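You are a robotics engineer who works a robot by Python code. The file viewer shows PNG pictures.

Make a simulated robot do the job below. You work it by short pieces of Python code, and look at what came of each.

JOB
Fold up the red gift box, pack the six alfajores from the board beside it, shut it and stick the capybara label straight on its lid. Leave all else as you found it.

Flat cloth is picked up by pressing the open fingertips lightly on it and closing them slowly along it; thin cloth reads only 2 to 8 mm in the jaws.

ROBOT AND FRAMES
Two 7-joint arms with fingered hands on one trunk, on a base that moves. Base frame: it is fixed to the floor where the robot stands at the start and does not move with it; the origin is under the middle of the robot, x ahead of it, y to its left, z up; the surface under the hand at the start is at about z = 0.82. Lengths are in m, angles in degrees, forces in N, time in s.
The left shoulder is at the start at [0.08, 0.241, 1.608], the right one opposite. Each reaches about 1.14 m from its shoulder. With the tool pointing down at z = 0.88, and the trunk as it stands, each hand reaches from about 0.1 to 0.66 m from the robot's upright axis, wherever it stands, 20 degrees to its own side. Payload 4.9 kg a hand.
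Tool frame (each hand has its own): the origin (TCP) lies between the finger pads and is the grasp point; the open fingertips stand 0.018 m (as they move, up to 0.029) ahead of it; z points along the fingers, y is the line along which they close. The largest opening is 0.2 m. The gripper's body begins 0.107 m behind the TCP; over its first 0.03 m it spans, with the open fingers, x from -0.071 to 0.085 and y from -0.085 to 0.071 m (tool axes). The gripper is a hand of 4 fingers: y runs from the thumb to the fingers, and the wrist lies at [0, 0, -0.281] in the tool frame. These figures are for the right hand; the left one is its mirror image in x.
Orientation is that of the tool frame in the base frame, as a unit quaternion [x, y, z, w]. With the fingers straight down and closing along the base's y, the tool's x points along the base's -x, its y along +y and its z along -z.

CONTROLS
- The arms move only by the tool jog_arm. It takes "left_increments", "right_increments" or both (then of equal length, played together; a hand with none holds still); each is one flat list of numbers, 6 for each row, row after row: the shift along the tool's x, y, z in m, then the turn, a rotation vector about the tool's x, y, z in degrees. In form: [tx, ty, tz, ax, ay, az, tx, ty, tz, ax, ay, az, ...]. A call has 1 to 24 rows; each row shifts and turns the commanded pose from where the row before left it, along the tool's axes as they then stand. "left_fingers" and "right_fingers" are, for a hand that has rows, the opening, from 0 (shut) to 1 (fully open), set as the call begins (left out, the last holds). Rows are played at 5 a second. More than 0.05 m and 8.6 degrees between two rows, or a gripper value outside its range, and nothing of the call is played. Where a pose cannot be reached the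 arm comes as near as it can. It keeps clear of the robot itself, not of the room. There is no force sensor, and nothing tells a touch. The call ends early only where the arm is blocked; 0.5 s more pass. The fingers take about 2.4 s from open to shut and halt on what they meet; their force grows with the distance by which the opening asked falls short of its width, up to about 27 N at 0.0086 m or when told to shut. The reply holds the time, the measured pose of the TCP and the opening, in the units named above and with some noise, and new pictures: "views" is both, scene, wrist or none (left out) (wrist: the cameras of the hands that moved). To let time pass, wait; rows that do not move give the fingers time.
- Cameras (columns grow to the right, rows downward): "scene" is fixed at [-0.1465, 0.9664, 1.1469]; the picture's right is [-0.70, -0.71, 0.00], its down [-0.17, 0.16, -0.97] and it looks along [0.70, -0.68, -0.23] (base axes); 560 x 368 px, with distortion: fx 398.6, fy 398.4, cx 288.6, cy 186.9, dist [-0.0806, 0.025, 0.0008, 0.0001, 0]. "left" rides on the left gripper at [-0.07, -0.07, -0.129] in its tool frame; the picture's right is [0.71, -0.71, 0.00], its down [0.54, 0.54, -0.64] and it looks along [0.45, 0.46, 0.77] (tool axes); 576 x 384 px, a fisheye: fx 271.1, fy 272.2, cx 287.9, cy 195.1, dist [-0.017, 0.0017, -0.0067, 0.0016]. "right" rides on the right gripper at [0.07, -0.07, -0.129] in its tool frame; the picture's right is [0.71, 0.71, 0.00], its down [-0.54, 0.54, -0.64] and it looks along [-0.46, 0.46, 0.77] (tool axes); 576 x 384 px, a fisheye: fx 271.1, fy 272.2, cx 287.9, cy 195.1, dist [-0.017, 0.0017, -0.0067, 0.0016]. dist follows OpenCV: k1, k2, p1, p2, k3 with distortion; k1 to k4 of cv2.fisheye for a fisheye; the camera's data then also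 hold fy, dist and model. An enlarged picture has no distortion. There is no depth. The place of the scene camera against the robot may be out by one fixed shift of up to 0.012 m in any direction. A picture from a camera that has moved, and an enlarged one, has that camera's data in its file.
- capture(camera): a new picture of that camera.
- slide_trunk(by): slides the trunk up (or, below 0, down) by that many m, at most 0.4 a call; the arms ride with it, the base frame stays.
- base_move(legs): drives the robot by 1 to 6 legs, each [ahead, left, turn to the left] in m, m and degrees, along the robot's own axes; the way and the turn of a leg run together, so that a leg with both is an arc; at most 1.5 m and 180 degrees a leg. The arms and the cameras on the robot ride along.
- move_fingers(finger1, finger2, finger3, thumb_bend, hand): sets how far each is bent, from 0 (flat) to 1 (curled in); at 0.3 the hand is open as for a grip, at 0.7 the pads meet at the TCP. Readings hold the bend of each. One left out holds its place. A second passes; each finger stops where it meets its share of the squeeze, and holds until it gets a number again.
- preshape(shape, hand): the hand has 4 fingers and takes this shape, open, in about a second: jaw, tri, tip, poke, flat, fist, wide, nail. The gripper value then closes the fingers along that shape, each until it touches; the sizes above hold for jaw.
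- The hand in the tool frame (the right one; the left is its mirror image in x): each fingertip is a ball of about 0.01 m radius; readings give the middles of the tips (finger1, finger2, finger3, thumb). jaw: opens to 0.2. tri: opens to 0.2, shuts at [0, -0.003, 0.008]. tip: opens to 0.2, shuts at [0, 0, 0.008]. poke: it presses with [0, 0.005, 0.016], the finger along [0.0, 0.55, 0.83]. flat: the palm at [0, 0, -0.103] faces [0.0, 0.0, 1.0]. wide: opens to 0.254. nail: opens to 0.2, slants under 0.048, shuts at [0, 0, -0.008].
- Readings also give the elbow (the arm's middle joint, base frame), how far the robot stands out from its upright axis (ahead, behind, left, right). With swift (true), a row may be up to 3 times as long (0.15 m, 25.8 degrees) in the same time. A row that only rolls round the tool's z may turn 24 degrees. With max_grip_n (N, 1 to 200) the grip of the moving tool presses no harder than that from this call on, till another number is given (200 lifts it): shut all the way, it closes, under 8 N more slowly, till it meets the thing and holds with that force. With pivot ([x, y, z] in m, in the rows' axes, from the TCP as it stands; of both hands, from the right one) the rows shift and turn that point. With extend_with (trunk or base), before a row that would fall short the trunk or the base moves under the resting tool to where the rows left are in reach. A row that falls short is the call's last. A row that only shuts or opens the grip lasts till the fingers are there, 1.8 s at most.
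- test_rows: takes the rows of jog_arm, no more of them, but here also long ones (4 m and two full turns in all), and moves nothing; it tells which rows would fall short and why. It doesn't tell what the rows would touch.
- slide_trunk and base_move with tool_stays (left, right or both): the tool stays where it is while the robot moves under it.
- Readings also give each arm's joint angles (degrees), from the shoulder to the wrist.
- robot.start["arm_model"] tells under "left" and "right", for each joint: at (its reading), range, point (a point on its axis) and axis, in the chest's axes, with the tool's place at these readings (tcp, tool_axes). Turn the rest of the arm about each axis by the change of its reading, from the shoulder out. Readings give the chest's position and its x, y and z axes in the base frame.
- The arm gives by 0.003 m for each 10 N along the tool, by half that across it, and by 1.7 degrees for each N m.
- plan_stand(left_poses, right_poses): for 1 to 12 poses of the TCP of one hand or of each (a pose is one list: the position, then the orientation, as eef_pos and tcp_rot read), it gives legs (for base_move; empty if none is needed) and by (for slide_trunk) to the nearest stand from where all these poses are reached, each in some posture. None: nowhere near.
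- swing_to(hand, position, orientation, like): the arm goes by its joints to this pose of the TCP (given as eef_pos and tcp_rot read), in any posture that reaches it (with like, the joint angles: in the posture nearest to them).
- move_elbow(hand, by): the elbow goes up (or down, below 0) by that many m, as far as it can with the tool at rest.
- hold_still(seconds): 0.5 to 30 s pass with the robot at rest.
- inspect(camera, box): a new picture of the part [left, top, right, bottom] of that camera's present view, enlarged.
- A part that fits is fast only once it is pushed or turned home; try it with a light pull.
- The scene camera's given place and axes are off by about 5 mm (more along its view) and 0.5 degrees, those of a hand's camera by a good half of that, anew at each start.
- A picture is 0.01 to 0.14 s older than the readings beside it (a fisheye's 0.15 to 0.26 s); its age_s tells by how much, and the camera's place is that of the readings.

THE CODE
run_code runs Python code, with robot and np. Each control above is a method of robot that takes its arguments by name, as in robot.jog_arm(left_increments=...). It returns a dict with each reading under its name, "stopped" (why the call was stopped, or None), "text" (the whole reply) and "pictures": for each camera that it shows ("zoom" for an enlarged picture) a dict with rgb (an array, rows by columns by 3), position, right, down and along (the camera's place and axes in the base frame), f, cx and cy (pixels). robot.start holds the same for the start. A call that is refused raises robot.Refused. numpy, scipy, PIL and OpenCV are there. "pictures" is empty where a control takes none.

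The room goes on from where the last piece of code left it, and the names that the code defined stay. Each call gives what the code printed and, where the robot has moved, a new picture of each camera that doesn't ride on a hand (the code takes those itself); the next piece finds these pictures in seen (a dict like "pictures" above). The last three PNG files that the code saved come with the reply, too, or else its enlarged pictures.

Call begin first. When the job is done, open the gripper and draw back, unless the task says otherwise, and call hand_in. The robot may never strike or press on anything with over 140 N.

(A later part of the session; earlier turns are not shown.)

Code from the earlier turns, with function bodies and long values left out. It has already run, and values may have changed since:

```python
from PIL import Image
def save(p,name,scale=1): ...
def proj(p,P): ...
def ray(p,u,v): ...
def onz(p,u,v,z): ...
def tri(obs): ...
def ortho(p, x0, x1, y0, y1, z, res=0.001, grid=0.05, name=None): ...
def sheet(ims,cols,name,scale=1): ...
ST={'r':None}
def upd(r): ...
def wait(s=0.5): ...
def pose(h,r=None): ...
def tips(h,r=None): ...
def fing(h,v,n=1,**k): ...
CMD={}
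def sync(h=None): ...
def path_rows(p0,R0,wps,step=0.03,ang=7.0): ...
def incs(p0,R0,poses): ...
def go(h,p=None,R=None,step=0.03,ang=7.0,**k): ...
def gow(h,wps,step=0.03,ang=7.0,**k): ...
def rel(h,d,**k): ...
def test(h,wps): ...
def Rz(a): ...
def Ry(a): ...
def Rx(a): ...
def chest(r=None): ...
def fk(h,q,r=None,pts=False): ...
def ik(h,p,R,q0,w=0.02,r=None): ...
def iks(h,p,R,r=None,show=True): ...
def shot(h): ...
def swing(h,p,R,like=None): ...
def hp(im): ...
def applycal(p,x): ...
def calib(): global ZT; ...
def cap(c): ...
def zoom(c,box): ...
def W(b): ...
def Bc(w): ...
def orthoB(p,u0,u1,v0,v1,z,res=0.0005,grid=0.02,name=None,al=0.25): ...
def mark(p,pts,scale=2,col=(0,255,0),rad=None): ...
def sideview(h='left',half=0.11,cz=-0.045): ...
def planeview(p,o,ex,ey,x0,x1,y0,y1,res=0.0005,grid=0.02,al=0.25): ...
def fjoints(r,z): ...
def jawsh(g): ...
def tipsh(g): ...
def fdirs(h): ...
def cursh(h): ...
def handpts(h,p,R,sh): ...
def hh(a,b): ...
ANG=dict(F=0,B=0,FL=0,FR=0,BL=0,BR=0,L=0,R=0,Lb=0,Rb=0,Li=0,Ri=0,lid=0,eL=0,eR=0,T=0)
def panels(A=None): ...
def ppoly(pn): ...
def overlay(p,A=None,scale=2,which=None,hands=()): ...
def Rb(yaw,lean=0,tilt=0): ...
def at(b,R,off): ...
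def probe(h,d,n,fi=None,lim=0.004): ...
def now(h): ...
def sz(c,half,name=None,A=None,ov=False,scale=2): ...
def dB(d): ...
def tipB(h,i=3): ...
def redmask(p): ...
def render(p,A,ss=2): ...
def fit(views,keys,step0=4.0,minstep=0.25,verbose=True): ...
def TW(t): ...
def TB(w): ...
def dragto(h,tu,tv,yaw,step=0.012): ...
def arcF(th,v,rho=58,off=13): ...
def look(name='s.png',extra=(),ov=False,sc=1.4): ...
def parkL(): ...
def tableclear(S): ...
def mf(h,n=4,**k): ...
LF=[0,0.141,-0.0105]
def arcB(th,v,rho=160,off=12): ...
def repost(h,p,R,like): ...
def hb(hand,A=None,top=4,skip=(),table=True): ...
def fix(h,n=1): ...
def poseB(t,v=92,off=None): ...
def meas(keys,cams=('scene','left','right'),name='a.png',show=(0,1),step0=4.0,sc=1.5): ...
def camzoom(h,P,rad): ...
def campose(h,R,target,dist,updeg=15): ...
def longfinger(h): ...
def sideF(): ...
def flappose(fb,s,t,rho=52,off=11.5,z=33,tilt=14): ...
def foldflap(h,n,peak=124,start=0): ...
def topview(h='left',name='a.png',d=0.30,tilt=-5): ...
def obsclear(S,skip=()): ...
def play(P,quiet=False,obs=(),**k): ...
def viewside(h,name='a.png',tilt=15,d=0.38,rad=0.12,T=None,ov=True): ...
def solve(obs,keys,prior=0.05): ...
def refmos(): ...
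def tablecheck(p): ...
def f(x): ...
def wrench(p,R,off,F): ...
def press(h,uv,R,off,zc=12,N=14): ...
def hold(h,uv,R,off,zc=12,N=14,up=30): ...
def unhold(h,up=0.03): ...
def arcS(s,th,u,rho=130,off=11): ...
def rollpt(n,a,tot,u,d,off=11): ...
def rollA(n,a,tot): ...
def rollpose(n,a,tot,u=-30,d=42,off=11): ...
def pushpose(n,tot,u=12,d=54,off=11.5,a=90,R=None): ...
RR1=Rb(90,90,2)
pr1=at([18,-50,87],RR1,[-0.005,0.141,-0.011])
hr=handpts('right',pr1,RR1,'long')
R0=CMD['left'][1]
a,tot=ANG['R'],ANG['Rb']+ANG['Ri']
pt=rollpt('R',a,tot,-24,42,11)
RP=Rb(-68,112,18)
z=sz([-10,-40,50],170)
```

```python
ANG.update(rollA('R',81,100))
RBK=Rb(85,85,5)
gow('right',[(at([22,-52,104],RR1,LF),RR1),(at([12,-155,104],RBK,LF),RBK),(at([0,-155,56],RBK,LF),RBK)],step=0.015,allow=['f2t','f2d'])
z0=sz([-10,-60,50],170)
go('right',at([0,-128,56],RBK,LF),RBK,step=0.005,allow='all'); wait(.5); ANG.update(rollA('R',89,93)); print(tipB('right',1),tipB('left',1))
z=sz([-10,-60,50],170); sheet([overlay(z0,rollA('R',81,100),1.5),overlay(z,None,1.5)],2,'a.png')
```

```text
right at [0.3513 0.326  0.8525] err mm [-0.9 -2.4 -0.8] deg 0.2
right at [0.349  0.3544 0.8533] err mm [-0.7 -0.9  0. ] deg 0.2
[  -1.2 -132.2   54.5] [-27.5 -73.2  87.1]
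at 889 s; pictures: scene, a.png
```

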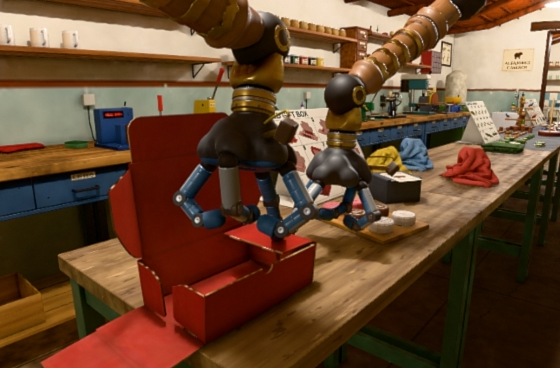

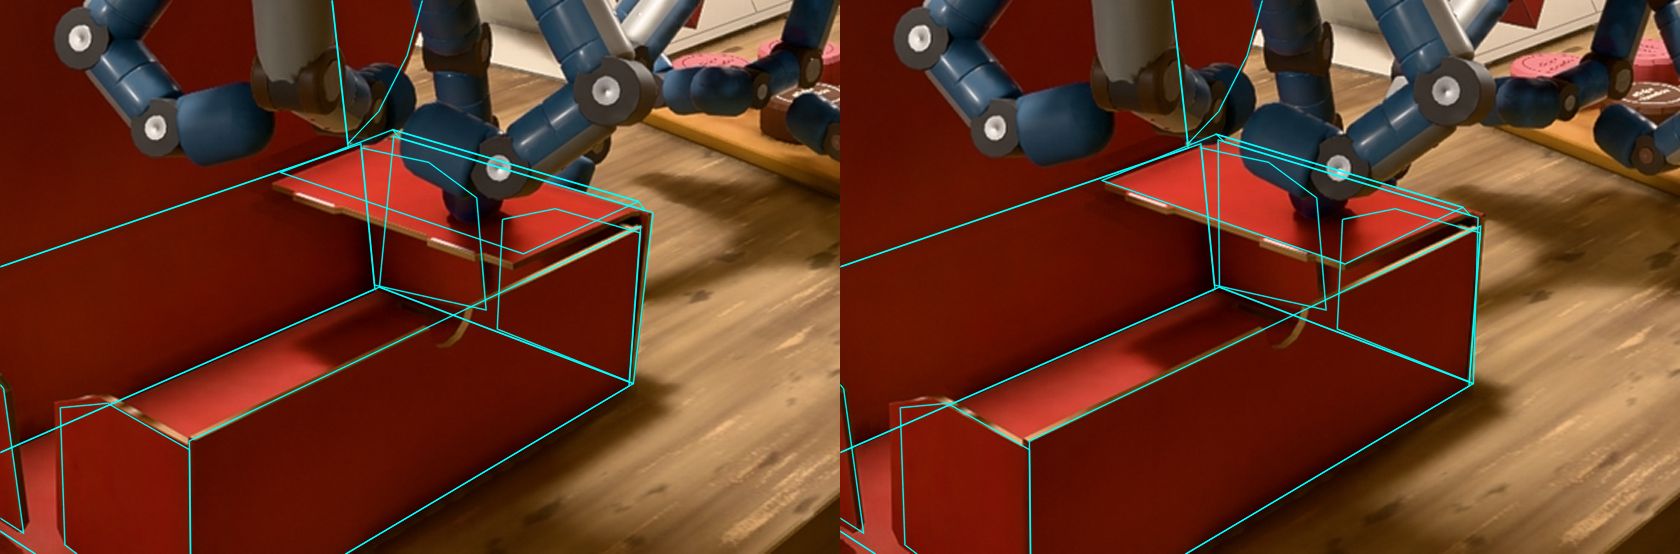

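```python
go('right',at([-12,-124,56],RBK,LF),RBK,step=0.004,allow='all',quiet=True); print(tipB('right',1))
def pushpose(n,tot,u=-14,d=None,off=11,a=90):
    s=1 if n=='L' else -1
    d=np.interp(tot,[95,140],[43,54]) if d is None else d
    az=s*np.interp(tot,[95,130],[68,76]); R=Rb(az,az+180,np.interp(tot,[95,140],[18,26]))
    return at(rollpt(n,a,tot,u,d,off),R,LF),R
for tot in(110,130,150,170,180):
    hl=handpts('left',*pushpose('R',tot),'long'); print(tot,np.round(rollpt('R',90,tot,-14,54)),hh(hl,now('right')),hb(hl,rollA('R',90,tot),3,skip=['Ri','floor','R','Rb','FR','BR'],table=False))
gow('left',[pushpose('R',t,u=u) for t,u in[(98,-24),(106,-21),(115,-18),(125,-15),(135,-14),(143,-14),(150,-14)]],step=0.005,ang=2,allow='all'); wait(.5)
ANG.update(rollA('R',90,150)); print(tipB('right',1),tipB('left',1),ST['r']['left_fingertips'][1])
z=sz([-10,-60,50],170); sheet([overlay(z,None,1.5),overlay(cap('left'),None,1.5),overlay(cap('right'),None,1.5)],2,'a.png')
```

```text
[ -12.5 -125.6   54.9]
110 [-14. -56.  70.] (43, 'f2d', 'f2d') [(44, 'lid', 'f3m'), (50, 'eL', 'f3m'), (52, 'F', 'f2d')]
130 [-14. -61.  51.] (39, 'f2d', 'f2t') [(30, 'lid', 'f3m'), (42, 'F', 'f1d'), (46, 'eL', 'f3m')]
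150 [-14. -73.  35.] (27, 'f2d', 'f2t') [(28, 'F', 'f1d'), (28, 'lid', 'f3m'), (54, 'eL', 'f3m')]
170 [-14. -89.  24.] (13, 'f2d', 'f2t') [(18, 'F', 'f1d'), (26, 'lid', 'f3m'), (52, 'B', 'f3m')]
180 [-14. -98.  21.] (4, 'f2d', 'f2t') [(14, 'F', 'f1d'), (26, 'lid', 'f3m'), (49, 'B', 'f3m')]
left at [0.2869 0.6704 0.9069] err mm [ 0.4 -2.1 -0.5] deg 0.3
[ -12.8 -125.7   55.5] [-15.8 -68.5  33.3] [-0.0016, 0.1359, -0.0067]
at 896 s; pictures: scene, a.png
```

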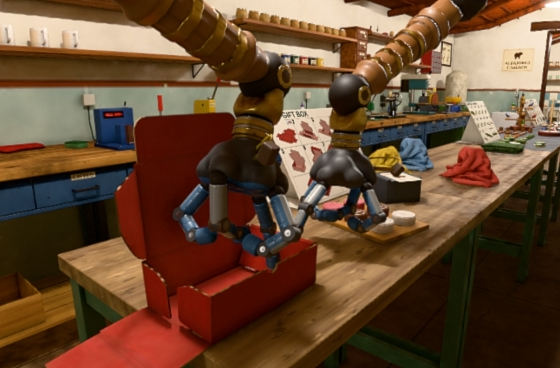

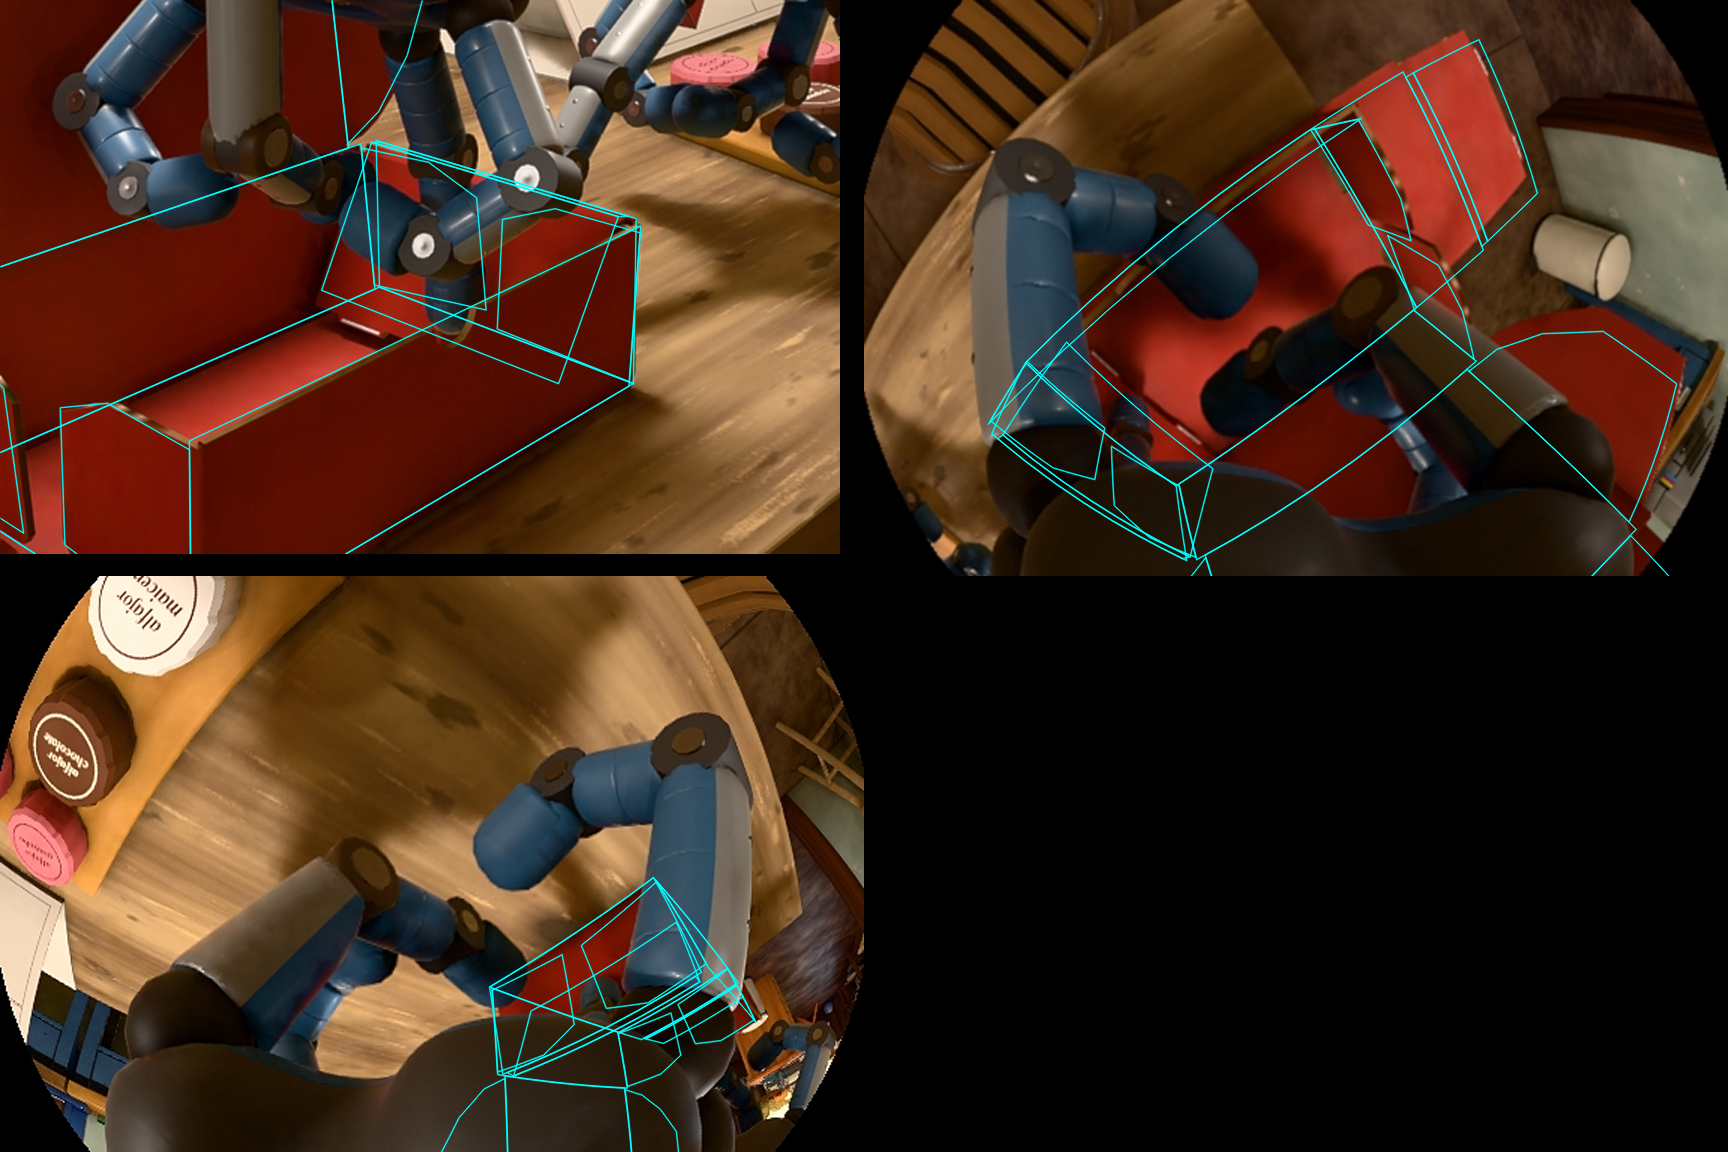

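```python
ims=[]
for t in(158,166,174):
    gow('left',[pushpose('R',t,d=53)],step=0.004,ang=2,allow='all',quiet=True); wait(.5)
    ANG.update(rollA('R',90,t)); print(t,np.round(rollpt('R',90,t,-14,53)),tipB('left',1),ST['r']['left_fingertips'][1],np.round((pose('left')[0]-CMD['left'][0])*1000,1),tipB('right',1))
    ims.append(camzoom('left',W([0.0,-0.095,0.01]),0.075))
ims.append(sz([-10,-60,50],170))
sheet(ims,2,'a.png',1.3)
```

```text
158 [-14. -79.  31.] [ -9.1 -78.7  30. ] [0.0059, 0.1406, -0.0099] [-0.7 -1.7 -0.7] [  -6.1 -130.1   54.4]
166 [-14. -86.  27.] [-21.5 -81.5  26.8] [-0.0062, 0.1356, -0.0078] [-0.8 -0.3 -0.5] [ -19.  -128.7   53.5]
174 [-14. -93.  23.] [-20.  -84.2  22.6] [-0.0038, 0.1336, -0.0052] [-1.6  0.2  0.6] [ -18.6 -134.1   52.3]
at 904 s; pictures: scene, a.png
```

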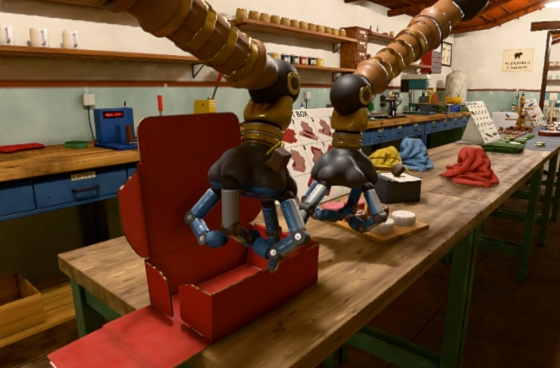

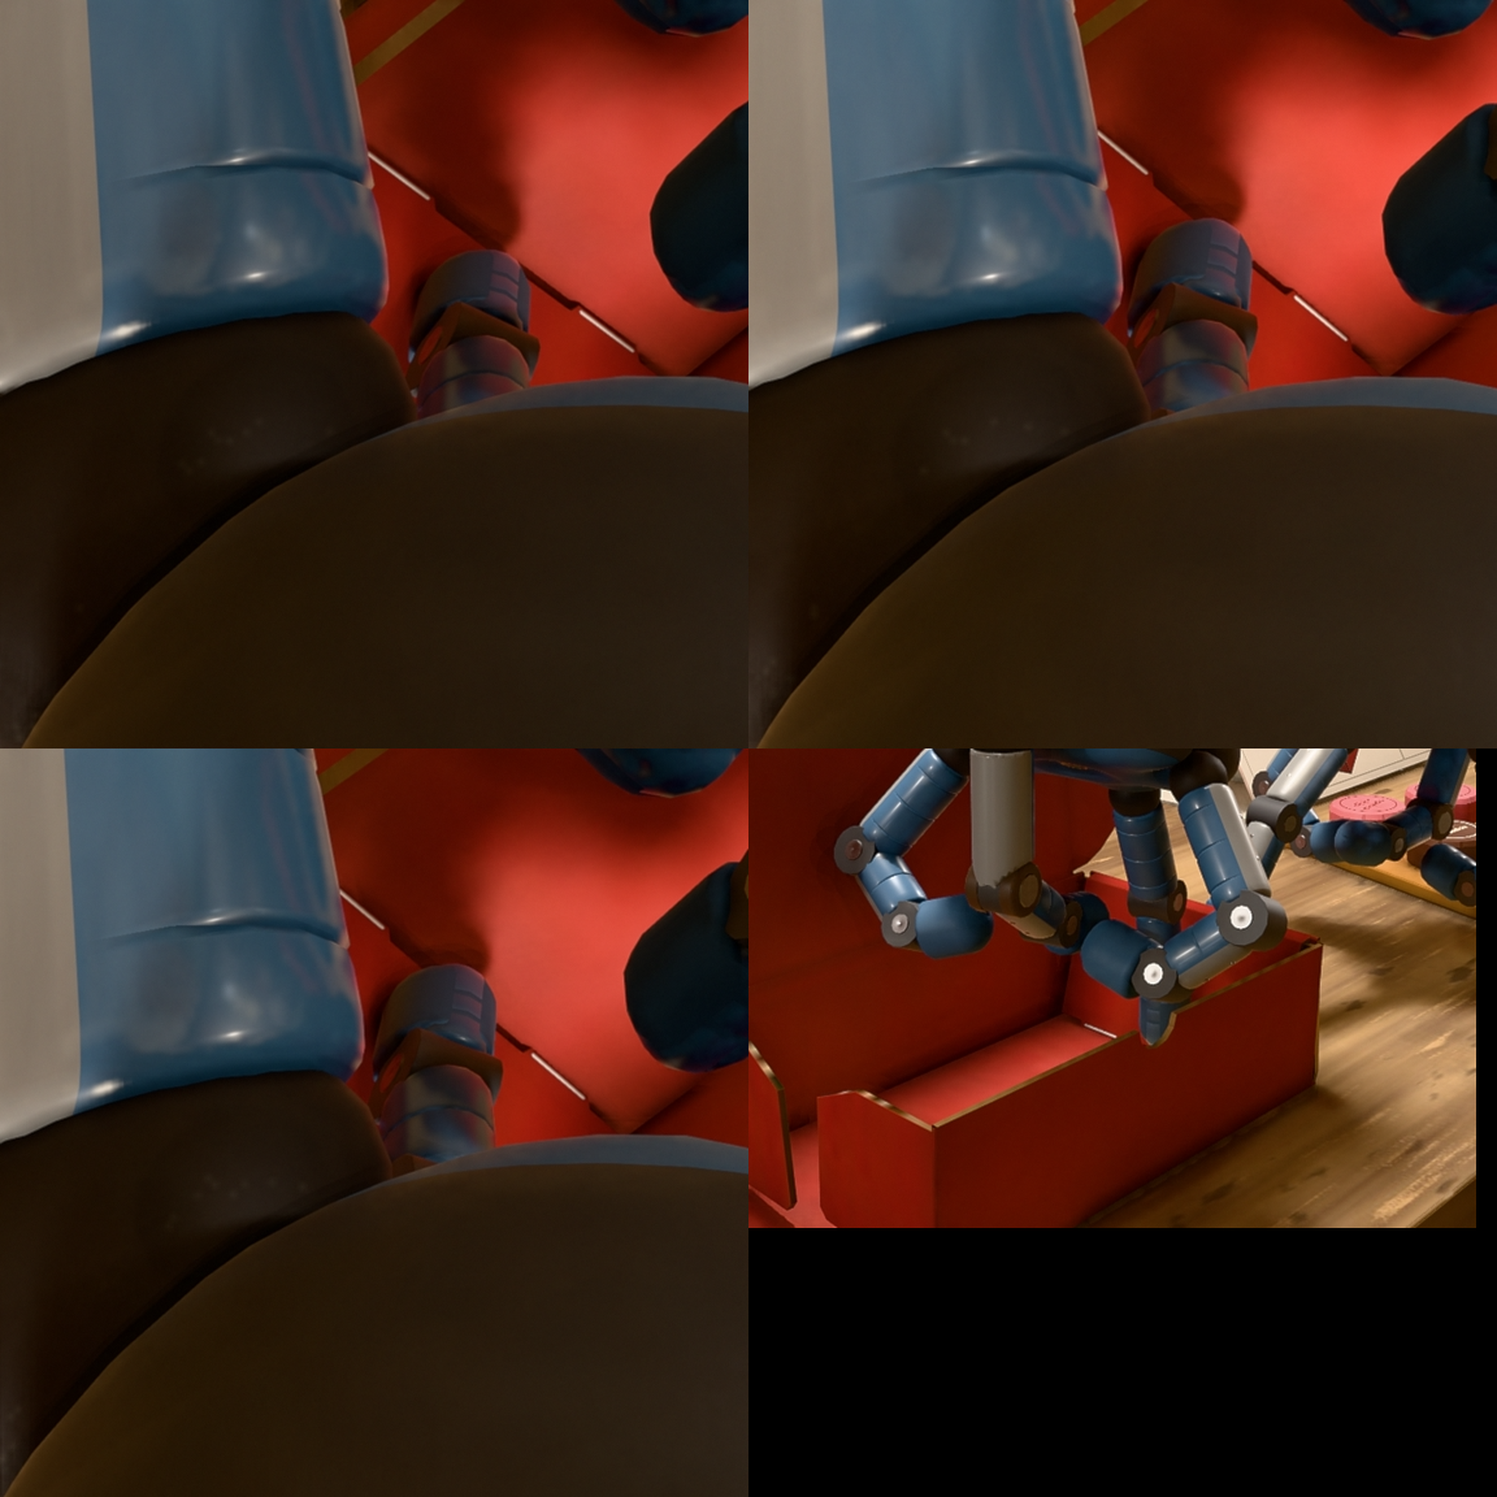

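```python
def both(dl,dr,n=2):
    P={'left':[(CMD['left'][0]+dB(dl)*i/n,CMD['left'][1]) for i in range(1,n+1)],'right':[(CMD['right'][0]+dB(dr)*i/n,CMD['right'][1]) for i in range(1,n+1)]}
    return play(P,quiet=True,allow='all',touch=True,chk=False)
ims=[]
for i in range(3):
    both([0,-4,0],[0,4,0]); wait(.5)
    print(tipB('left',1),tipB('right',1),ST['r']['left_fingertips'][1],ST['r']['right_fingertips'][1],np.round((pose('left')[0]-CMD['left'][0])*1000,1),np.round((pose('right')[0]-CMD['right'][0])*1000,1))
    ims.append(camzoom('left',W([0.01,-0.1,0.01]),0.06))
ims.append(sz([-10,-60,50],150))
sheet(ims,2,'a.png',1.2)
```

```text
[-12.  -83.8  22.7] [ -10.2 -130.3   50.2] [0.0041, 0.1327, -0.0043] [-0.003, 0.1322, -0.0049] [-1.   1.7  0.8] [-0.4 -1.7 -0.4]
[-17.  -81.9  20.7] [ -17.3 -131.6   49.9] [-0.002, 0.127, -0.0006] [0.005, 0.1295, -0.0036] [ 0.3  2.3 -0.1] [-0.3 -5.   0.4]
[-18.3 -80.2  21.5] [ -16.2 -129.5   48.5] [-0.0028, 0.1222, 0.0009] [0.0043, 0.1279, -0.0032] [0.8 3.2 0.1] [ 0.8 -5.2 -0.5]
at 909 s; pictures: scene, a.png
```

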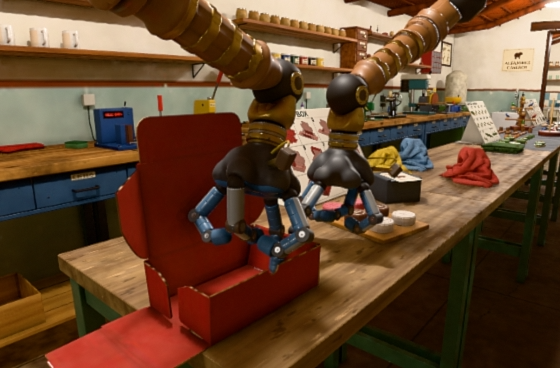

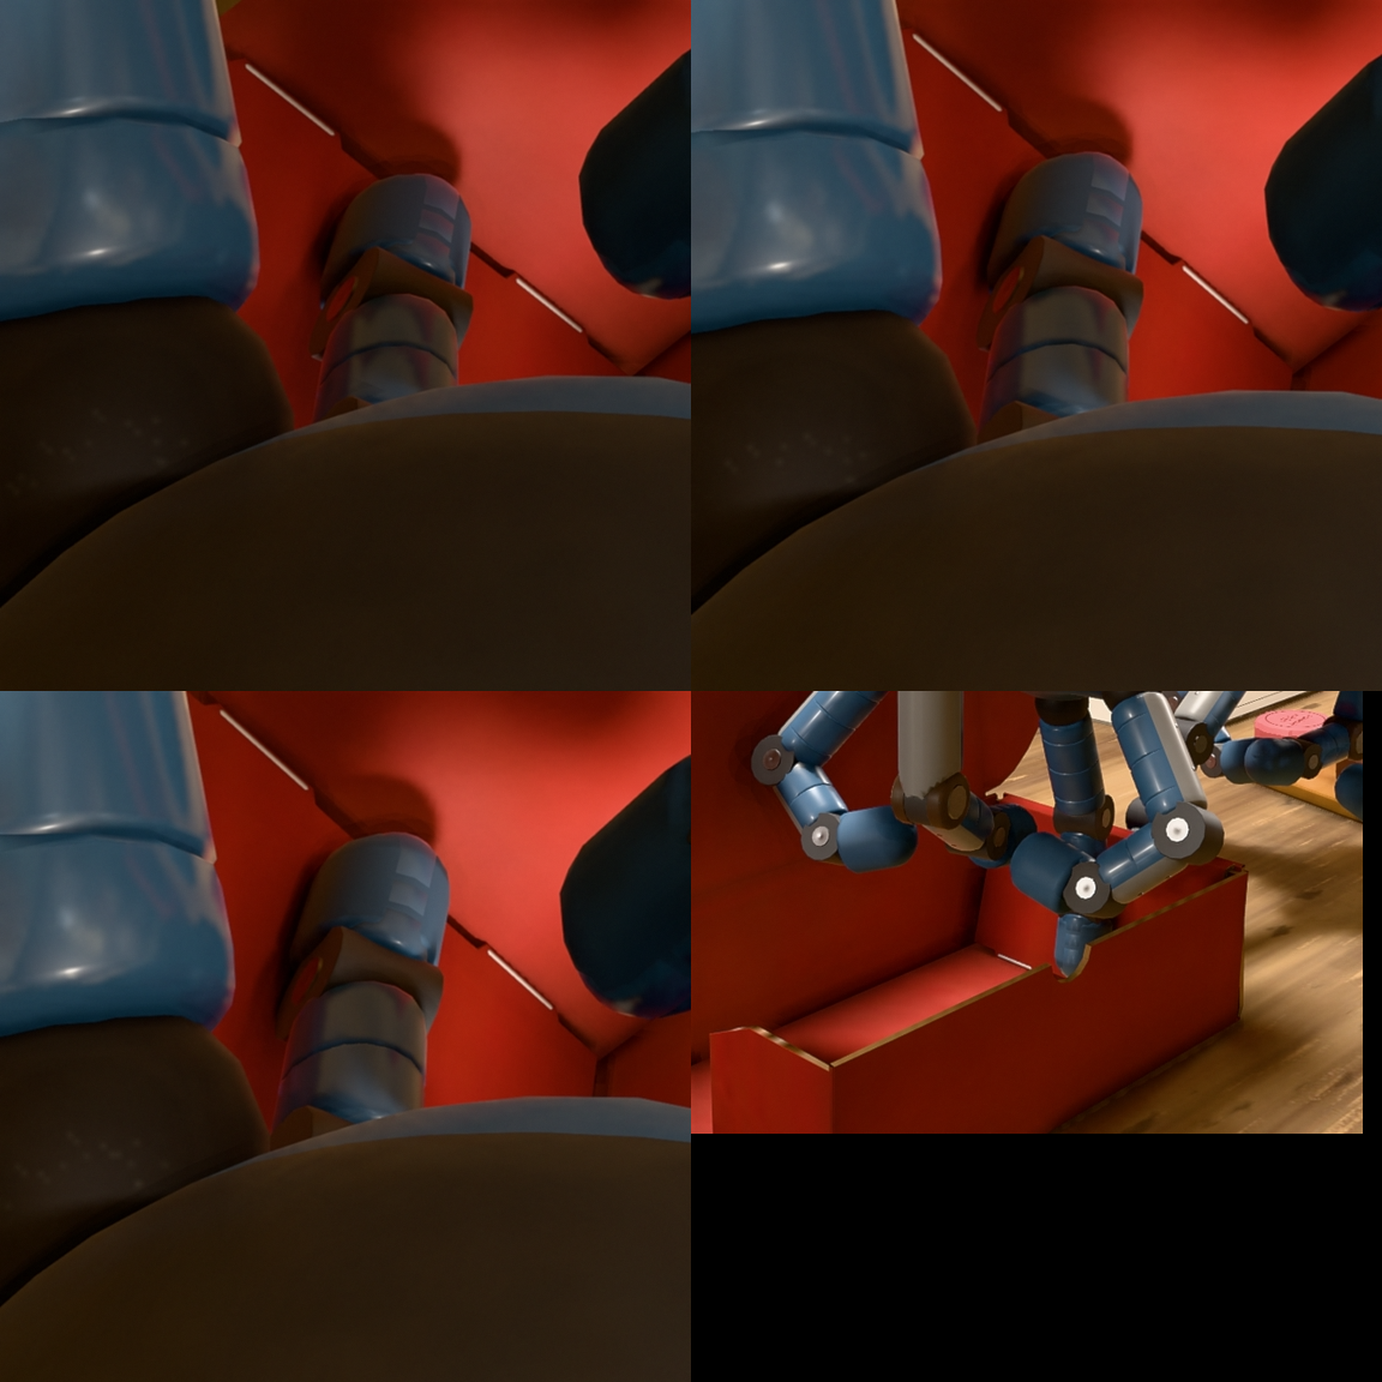

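```python
ims=[]
for i in range(3):
    both([0,-5,-0.5],[0,4,1.5]); wait(.5)
    print(tipB('left',1),tipB('right',1),ST['r']['left_fingertips'][1],ST['r']['right_fingertips'][1],np.round((pose('left')[0]-CMD['left'][0])*1000,1),np.round((pose('right')[0]-CMD['right'][0])*1000,1))
    if i!=1: ims.append(camzoom('left',W([0.01,-0.1,0.01]),0.06))
ims.append(sz([-10,-60,50],150)); ims.append(sz([-76,-112,60],35))
sheet(ims,2,'a.png',1.2)
```

```text
[-21.7 -81.4  22.5] [ -15.7 -128.3   49. ] [-0.0032, 0.1183, 0.0023] [0.0036, 0.1235, -0.0008] [-0.8  3.3  0.8] [ 0.3 -3.9  1.6]
[-19.9 -82.5  22.4] [ -13.2 -130.6   48.6] [-0.0013, 0.1151, 0.0045] [0.0024, 0.1186, 0.0011] [-0.1  3.2  1.5] [ 2.  -5.2  1.8]
[-22.2 -82.8  20.9] [ -15.7 -129.8   47.4] [-0.0016, 0.1116, 0.0067] [0.0027, 0.1134, 0.0034] [-1.5  4.   0.6] [ 0.6 -3.7  1.7]
at 913 s; pictures: scene, a.png
```

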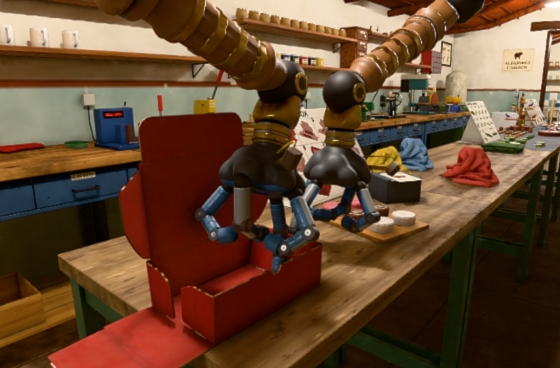

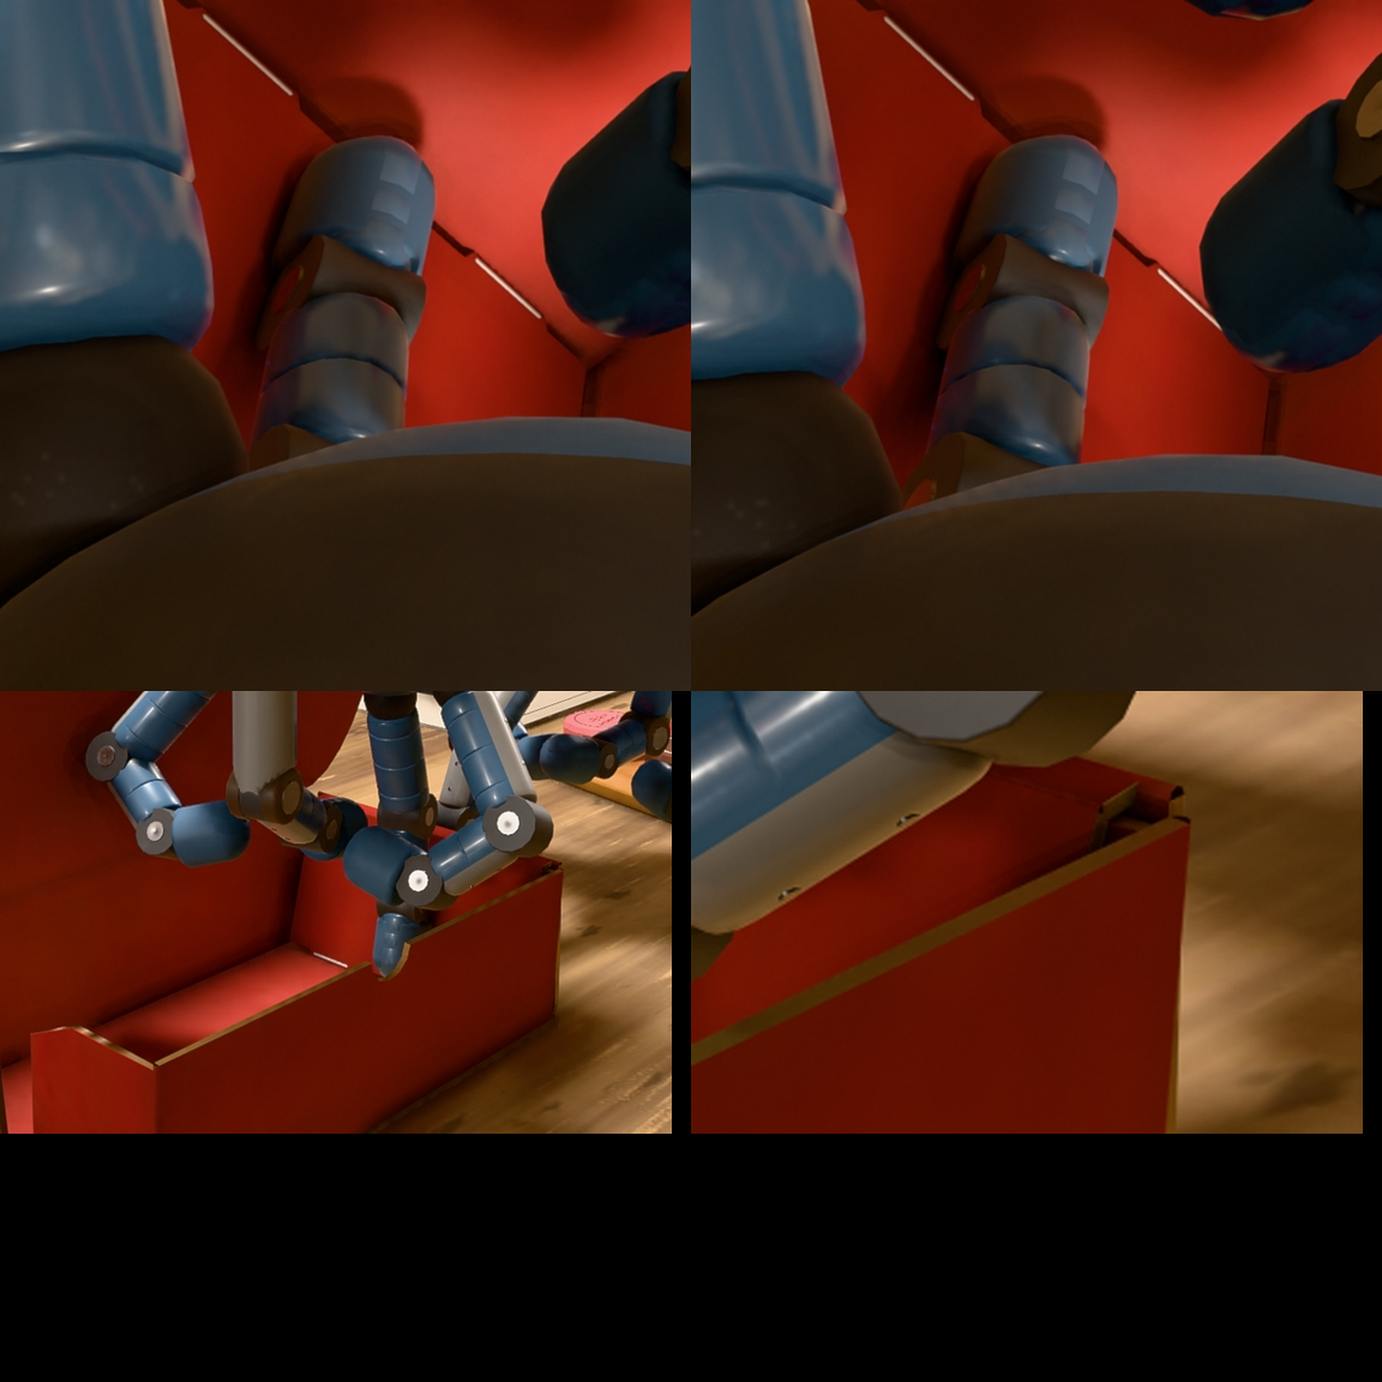

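```python
both([0,27,1.5],[0,-24,-4.5],n=7); wait(.5); print(tipB('left',1),tipB('right',1))
gow('left',[pushpose('R',t,u=-14) for t in(166,158,150,140,130,120,110,100,95)],step=0.006,ang=2.5,allow='all')
go('right',at([-12,-185,56],RBK,LF),RBK,step=0.01,allow='all',quiet=True)
p,R=CMD['left']; gow('left',[(p+dB([0,-8,12]),R),(p+dB([0,-18,30]),R),(p+dB([0,-10,60]),R),(p+dB([0,90,70]),R)],step=0.006,allow='all')
go('right',W([-0.04,-0.36,0.16]),Rb(90,90,10),quiet=True,allow='all')
robot.preshape(shape='wide',hand='right'); wait(1)
z=sz([-10,-30,50],200); save(z,'a.png',2.4)
```

```text
[-16.3 -86.1  22.6] [ -14.2 -132.9   51.1]
left at [0.2651 0.675  0.9395] err mm [-1.3 -1.3 -0.5] deg 0.1
left at [0.2573 0.7649 1.0094] err mm [-0.8 -1.  -0.6] deg 0.1
at 932 s; pictures: scene, a.png
```

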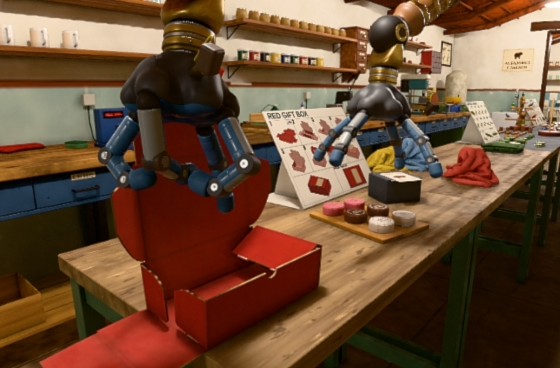

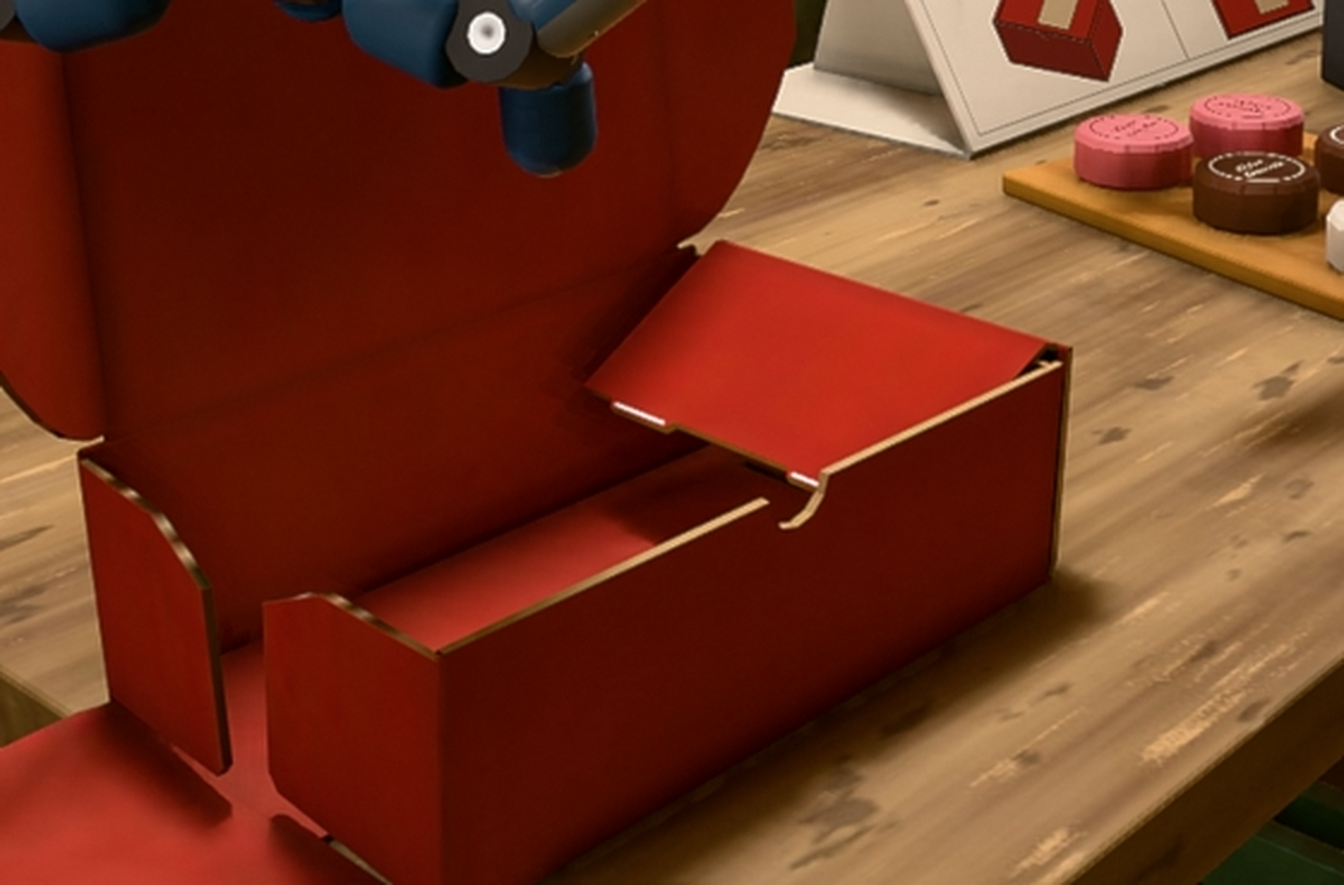

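```python
ANG.update(R=87,Rb=80,Ri=40)
solve([(z,2.4,'F',(-147,113),(440,654)),(z,2.4,'F',(-147,-113),(1060,364)),(z,2.4,'F',(-75,-113),(1050,580)),(z,2.4,'B',(146,113),(82,452)),(z,2.4,'B',(75,113),(110,702)),(z,2.4,'Ri',(69,-266),(586,386)),(z,2.4,'R',(-76,-190),(1071,348)),(z,2.4,'Ri',(71,-196),(720,241))],['u','v','a','F','B','Ri','R'])
go('left',W([-0.06,0.22,0.24]),Rb(-60,120,10),quiet=True)
z2=viewside('right',d=0.34,rad=0.10)
```

```text
box [0.3223 0.6268 0.82  ] yaw 3.83 {'F': 87.6, 'B': 86.1, 'Ri': 42.3, 'R': 85.7} res [-1, 0, 2, -2, -1, 0, -1, 3, 2, -3, 0, 0, 3, -1, -2, 1]
at 937 s; pictures: scene, a.png
```

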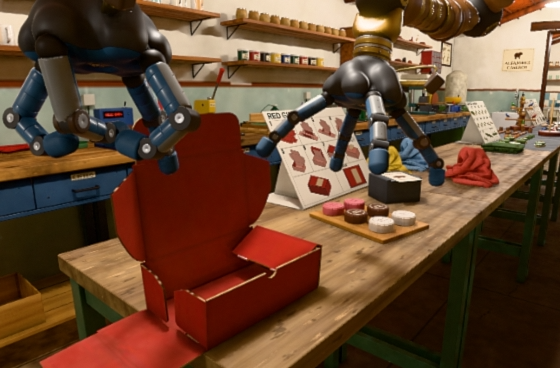

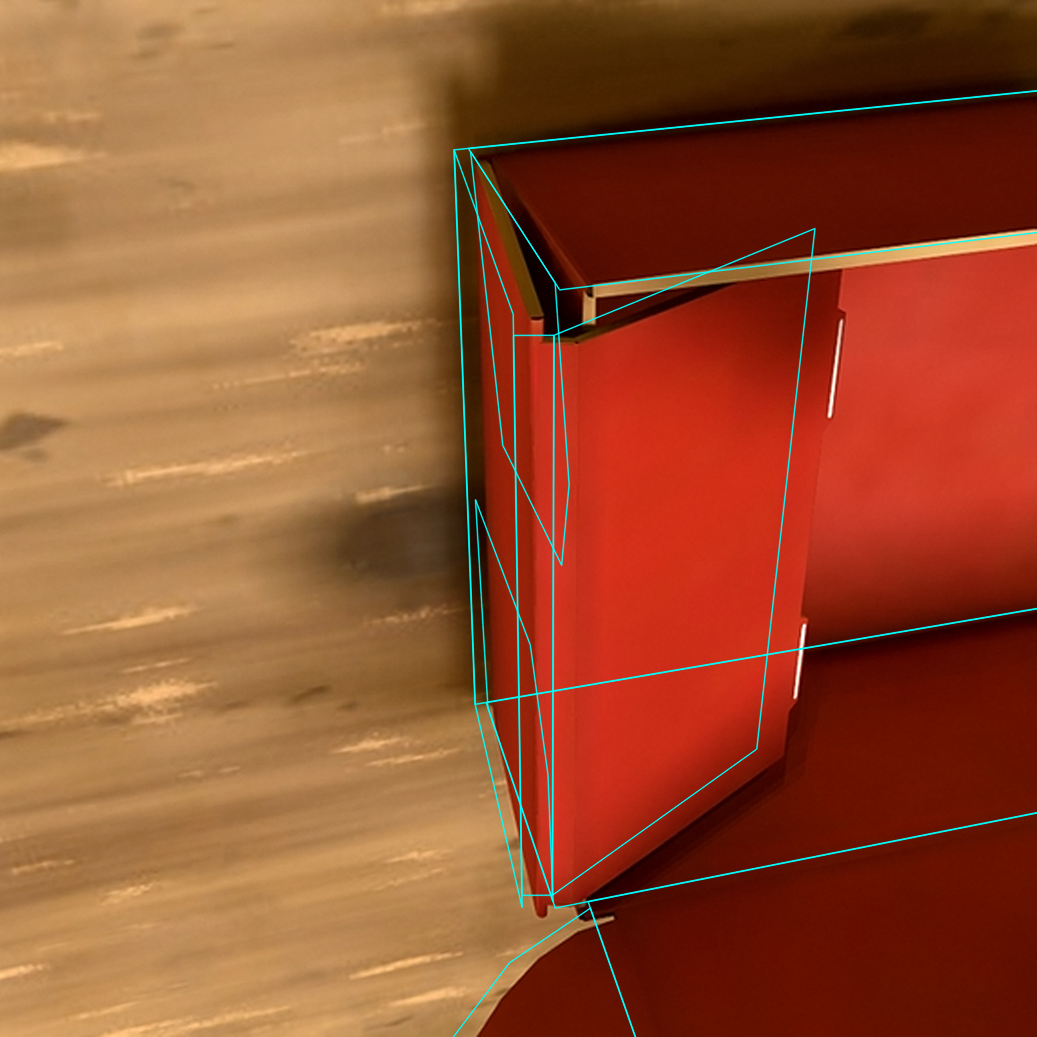

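```python
solve([(z,2.4,'F',(-147,113),(440,654)),(z,2.4,'F',(-147,-113),(1060,364)),(z,2.4,'F',(-75,-113),(1050,580)),(z,2.4,'B',(146,113),(82,452)),(z,2.4,'B',(75,113),(110,702)),(z,2.4,'Ri',(69,-266),(586,386)),(z,2.4,'R',(-76,-190),(1071,348)),
 (z2,1.8,'F',(-147,-113),(590,292)),(z2,1.8,'R',(-76.5,-190),(537,320)),(z2,1.8,'R',(76.5,-190),(541,914)),(z2,1.8,'Ri',(69,-266),(785,755)),(z2,1.8,'Ri',(-72,-197),(578,341)),(z2,1.8,'R',(-76.5,-116),(486,163))],['u','v','a','F','B','Ri','R','Rb'])
def pinchpose(n,inner,outer,u=-8):
    """inner, outer: (|v|, z) in mm of the two fingertip pairs; returns pose and opening value"""
    s=1 if n=='L' else -1; i=np.array(inner,float);o=np.array(outer,float);d=o-i;sep=np.linalg.norm(d);m=(i+o)/2
    tilt=np.degrees(np.arctan2(d[1],d[0]))      # outer pair higher -> wrist leans over the box
    r=sep/np.sqrt(2); R=Rb(-45*s,90*s,tilt)
    return at([u,s*m[0],m[1]],R,[0,0,0.008]),R,(2*r-20)/200
hl=handpts('left',at([-3,55,12],Rb(-60,120,26),LF),Rb(-60,120,26),'long'); print(hb(hl))
for i,o,tot in(((66,100),(140,100),122),((62,62),(134,62),122),((68,41),(129,50),142),((81,22),(128,38),162),((97,15),(127,28),180)):
    p,R,g=pinchpose('R',i,o); hr=handpts('right',p,R,jawsh(g*.2)); print(i,o,round(g,2),hh(hl,hr),hb(hr,rollA('R',89,tot),6))
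```

```text
box [0.3231 0.6301 0.82  ] yaw 4.09 {'F': 86.4, 'B': 89.9, 'Ri': 54.6, 'R': 86.3, 'Rb': 66.1} res [-10, 7, -4, 1, -11, 2, -6, 11, -12, 1, -14, -4, -9, 1, -15, -4, -2, -5, 0, 2, -9, 1, 0, -3, -19, -15]
[(-1, 'floor', 'f2t'), (2, 'table', ''), (13, 'FL', 'f4t'), (15, 'eL', 'palm')]
(66, 100) (140, 100) 0.42 (60, 'wrist', 'palm') [(13, 'T', 'palm'), (16, 'lid', 'f2m'), (18, 'eR', 'f3m'), (22, 'R', 'f3t'), (22, 'Rb', 'f3t'), (24, 'Ri', 'f3t')]
(62, 62) (134, 62) 0.41 (54, 'wrist', 'wrist') [(0, 'Ri', 'f2t'), (5, 'R', 'f3t'), (6, 'Rb', 'f4d'), (7, 'BR', 'f3t'), (11, 'FR', 'f4t'), (12, 'lid', 'palm')]
(68, 41) (129, 50) 0.34 (9, 'wrist', 'wrist') [(-1, 'Ri', 'f1t'), (0, 'R', 'f4d'), (2, 'BR', 'f3d'), (4, 'Rb', 'f3d'), (6, 'FR', 'f4d'), (12, 'F', 'f1m')]
(81, 22) (128, 38) 0.25 (-35, 'wrist', 'wrist') [(-2, 'R', 'f4d'), (-2, 'Ri', 'f1t'), (0, 'BR', 'f3d'), (3, 'Rb', 'f3m'), (4, 'FR', 'f4d'), (8, 'F', 'f1m')]
(97, 15) (127, 28) 0.13 (-44, 'wrist', 'wrist') [(-3, 'R', 'f3d'), (-2, 'BR', 'f3d'), (0, 'FR', 'f1t'), (0, 'Ri', 'f1t'), (2, 'floor', 'f1t'), (3, 'Rb', 'f3m')]
at 937 s; pictures: none, as the robot has not moved
```

```python
pr=cap('right'); o=tablecheck(pr); print(np.round(o[::4],3))
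z3=sz([-10,-30,50],200); print(np.abs(z3['rgb'][200:].astype(int)-z['rgb'][200:]).mean(), z3['cx'],z['cx'])
sheet([overlay(z3,None,1.6),overlay(pr,None,1.6)],2,'a.png')
```

```text
50 [0.316 0.386 1.4   3.5  ] [0.6 0.7]
[[0.428 0.358 2.8   2.8  ]
 [0.4   0.442 2.1   4.2  ]
 [0.4   0.302 2.8   3.5  ]
 [0.372 0.386 1.4   3.5  ]
 [0.344 0.47  1.4   3.5  ]
 [0.344 0.358 1.4   3.5  ]
 [0.316 0.442 1.4   3.5  ]
 [0.316 0.33  0.7   3.5  ]
 [0.288 0.414 1.4   2.8  ]
 [0.288 0.302 1.4   2.8  ]
 [0.26  0.386 0.7   4.2  ]
 [0.232 0.47  0.7   3.5  ]
 [0.232 0.358 0.7   2.8  ]]
17.86727599323753 364.3 371.1
at 937 s; pictures: a.png
```

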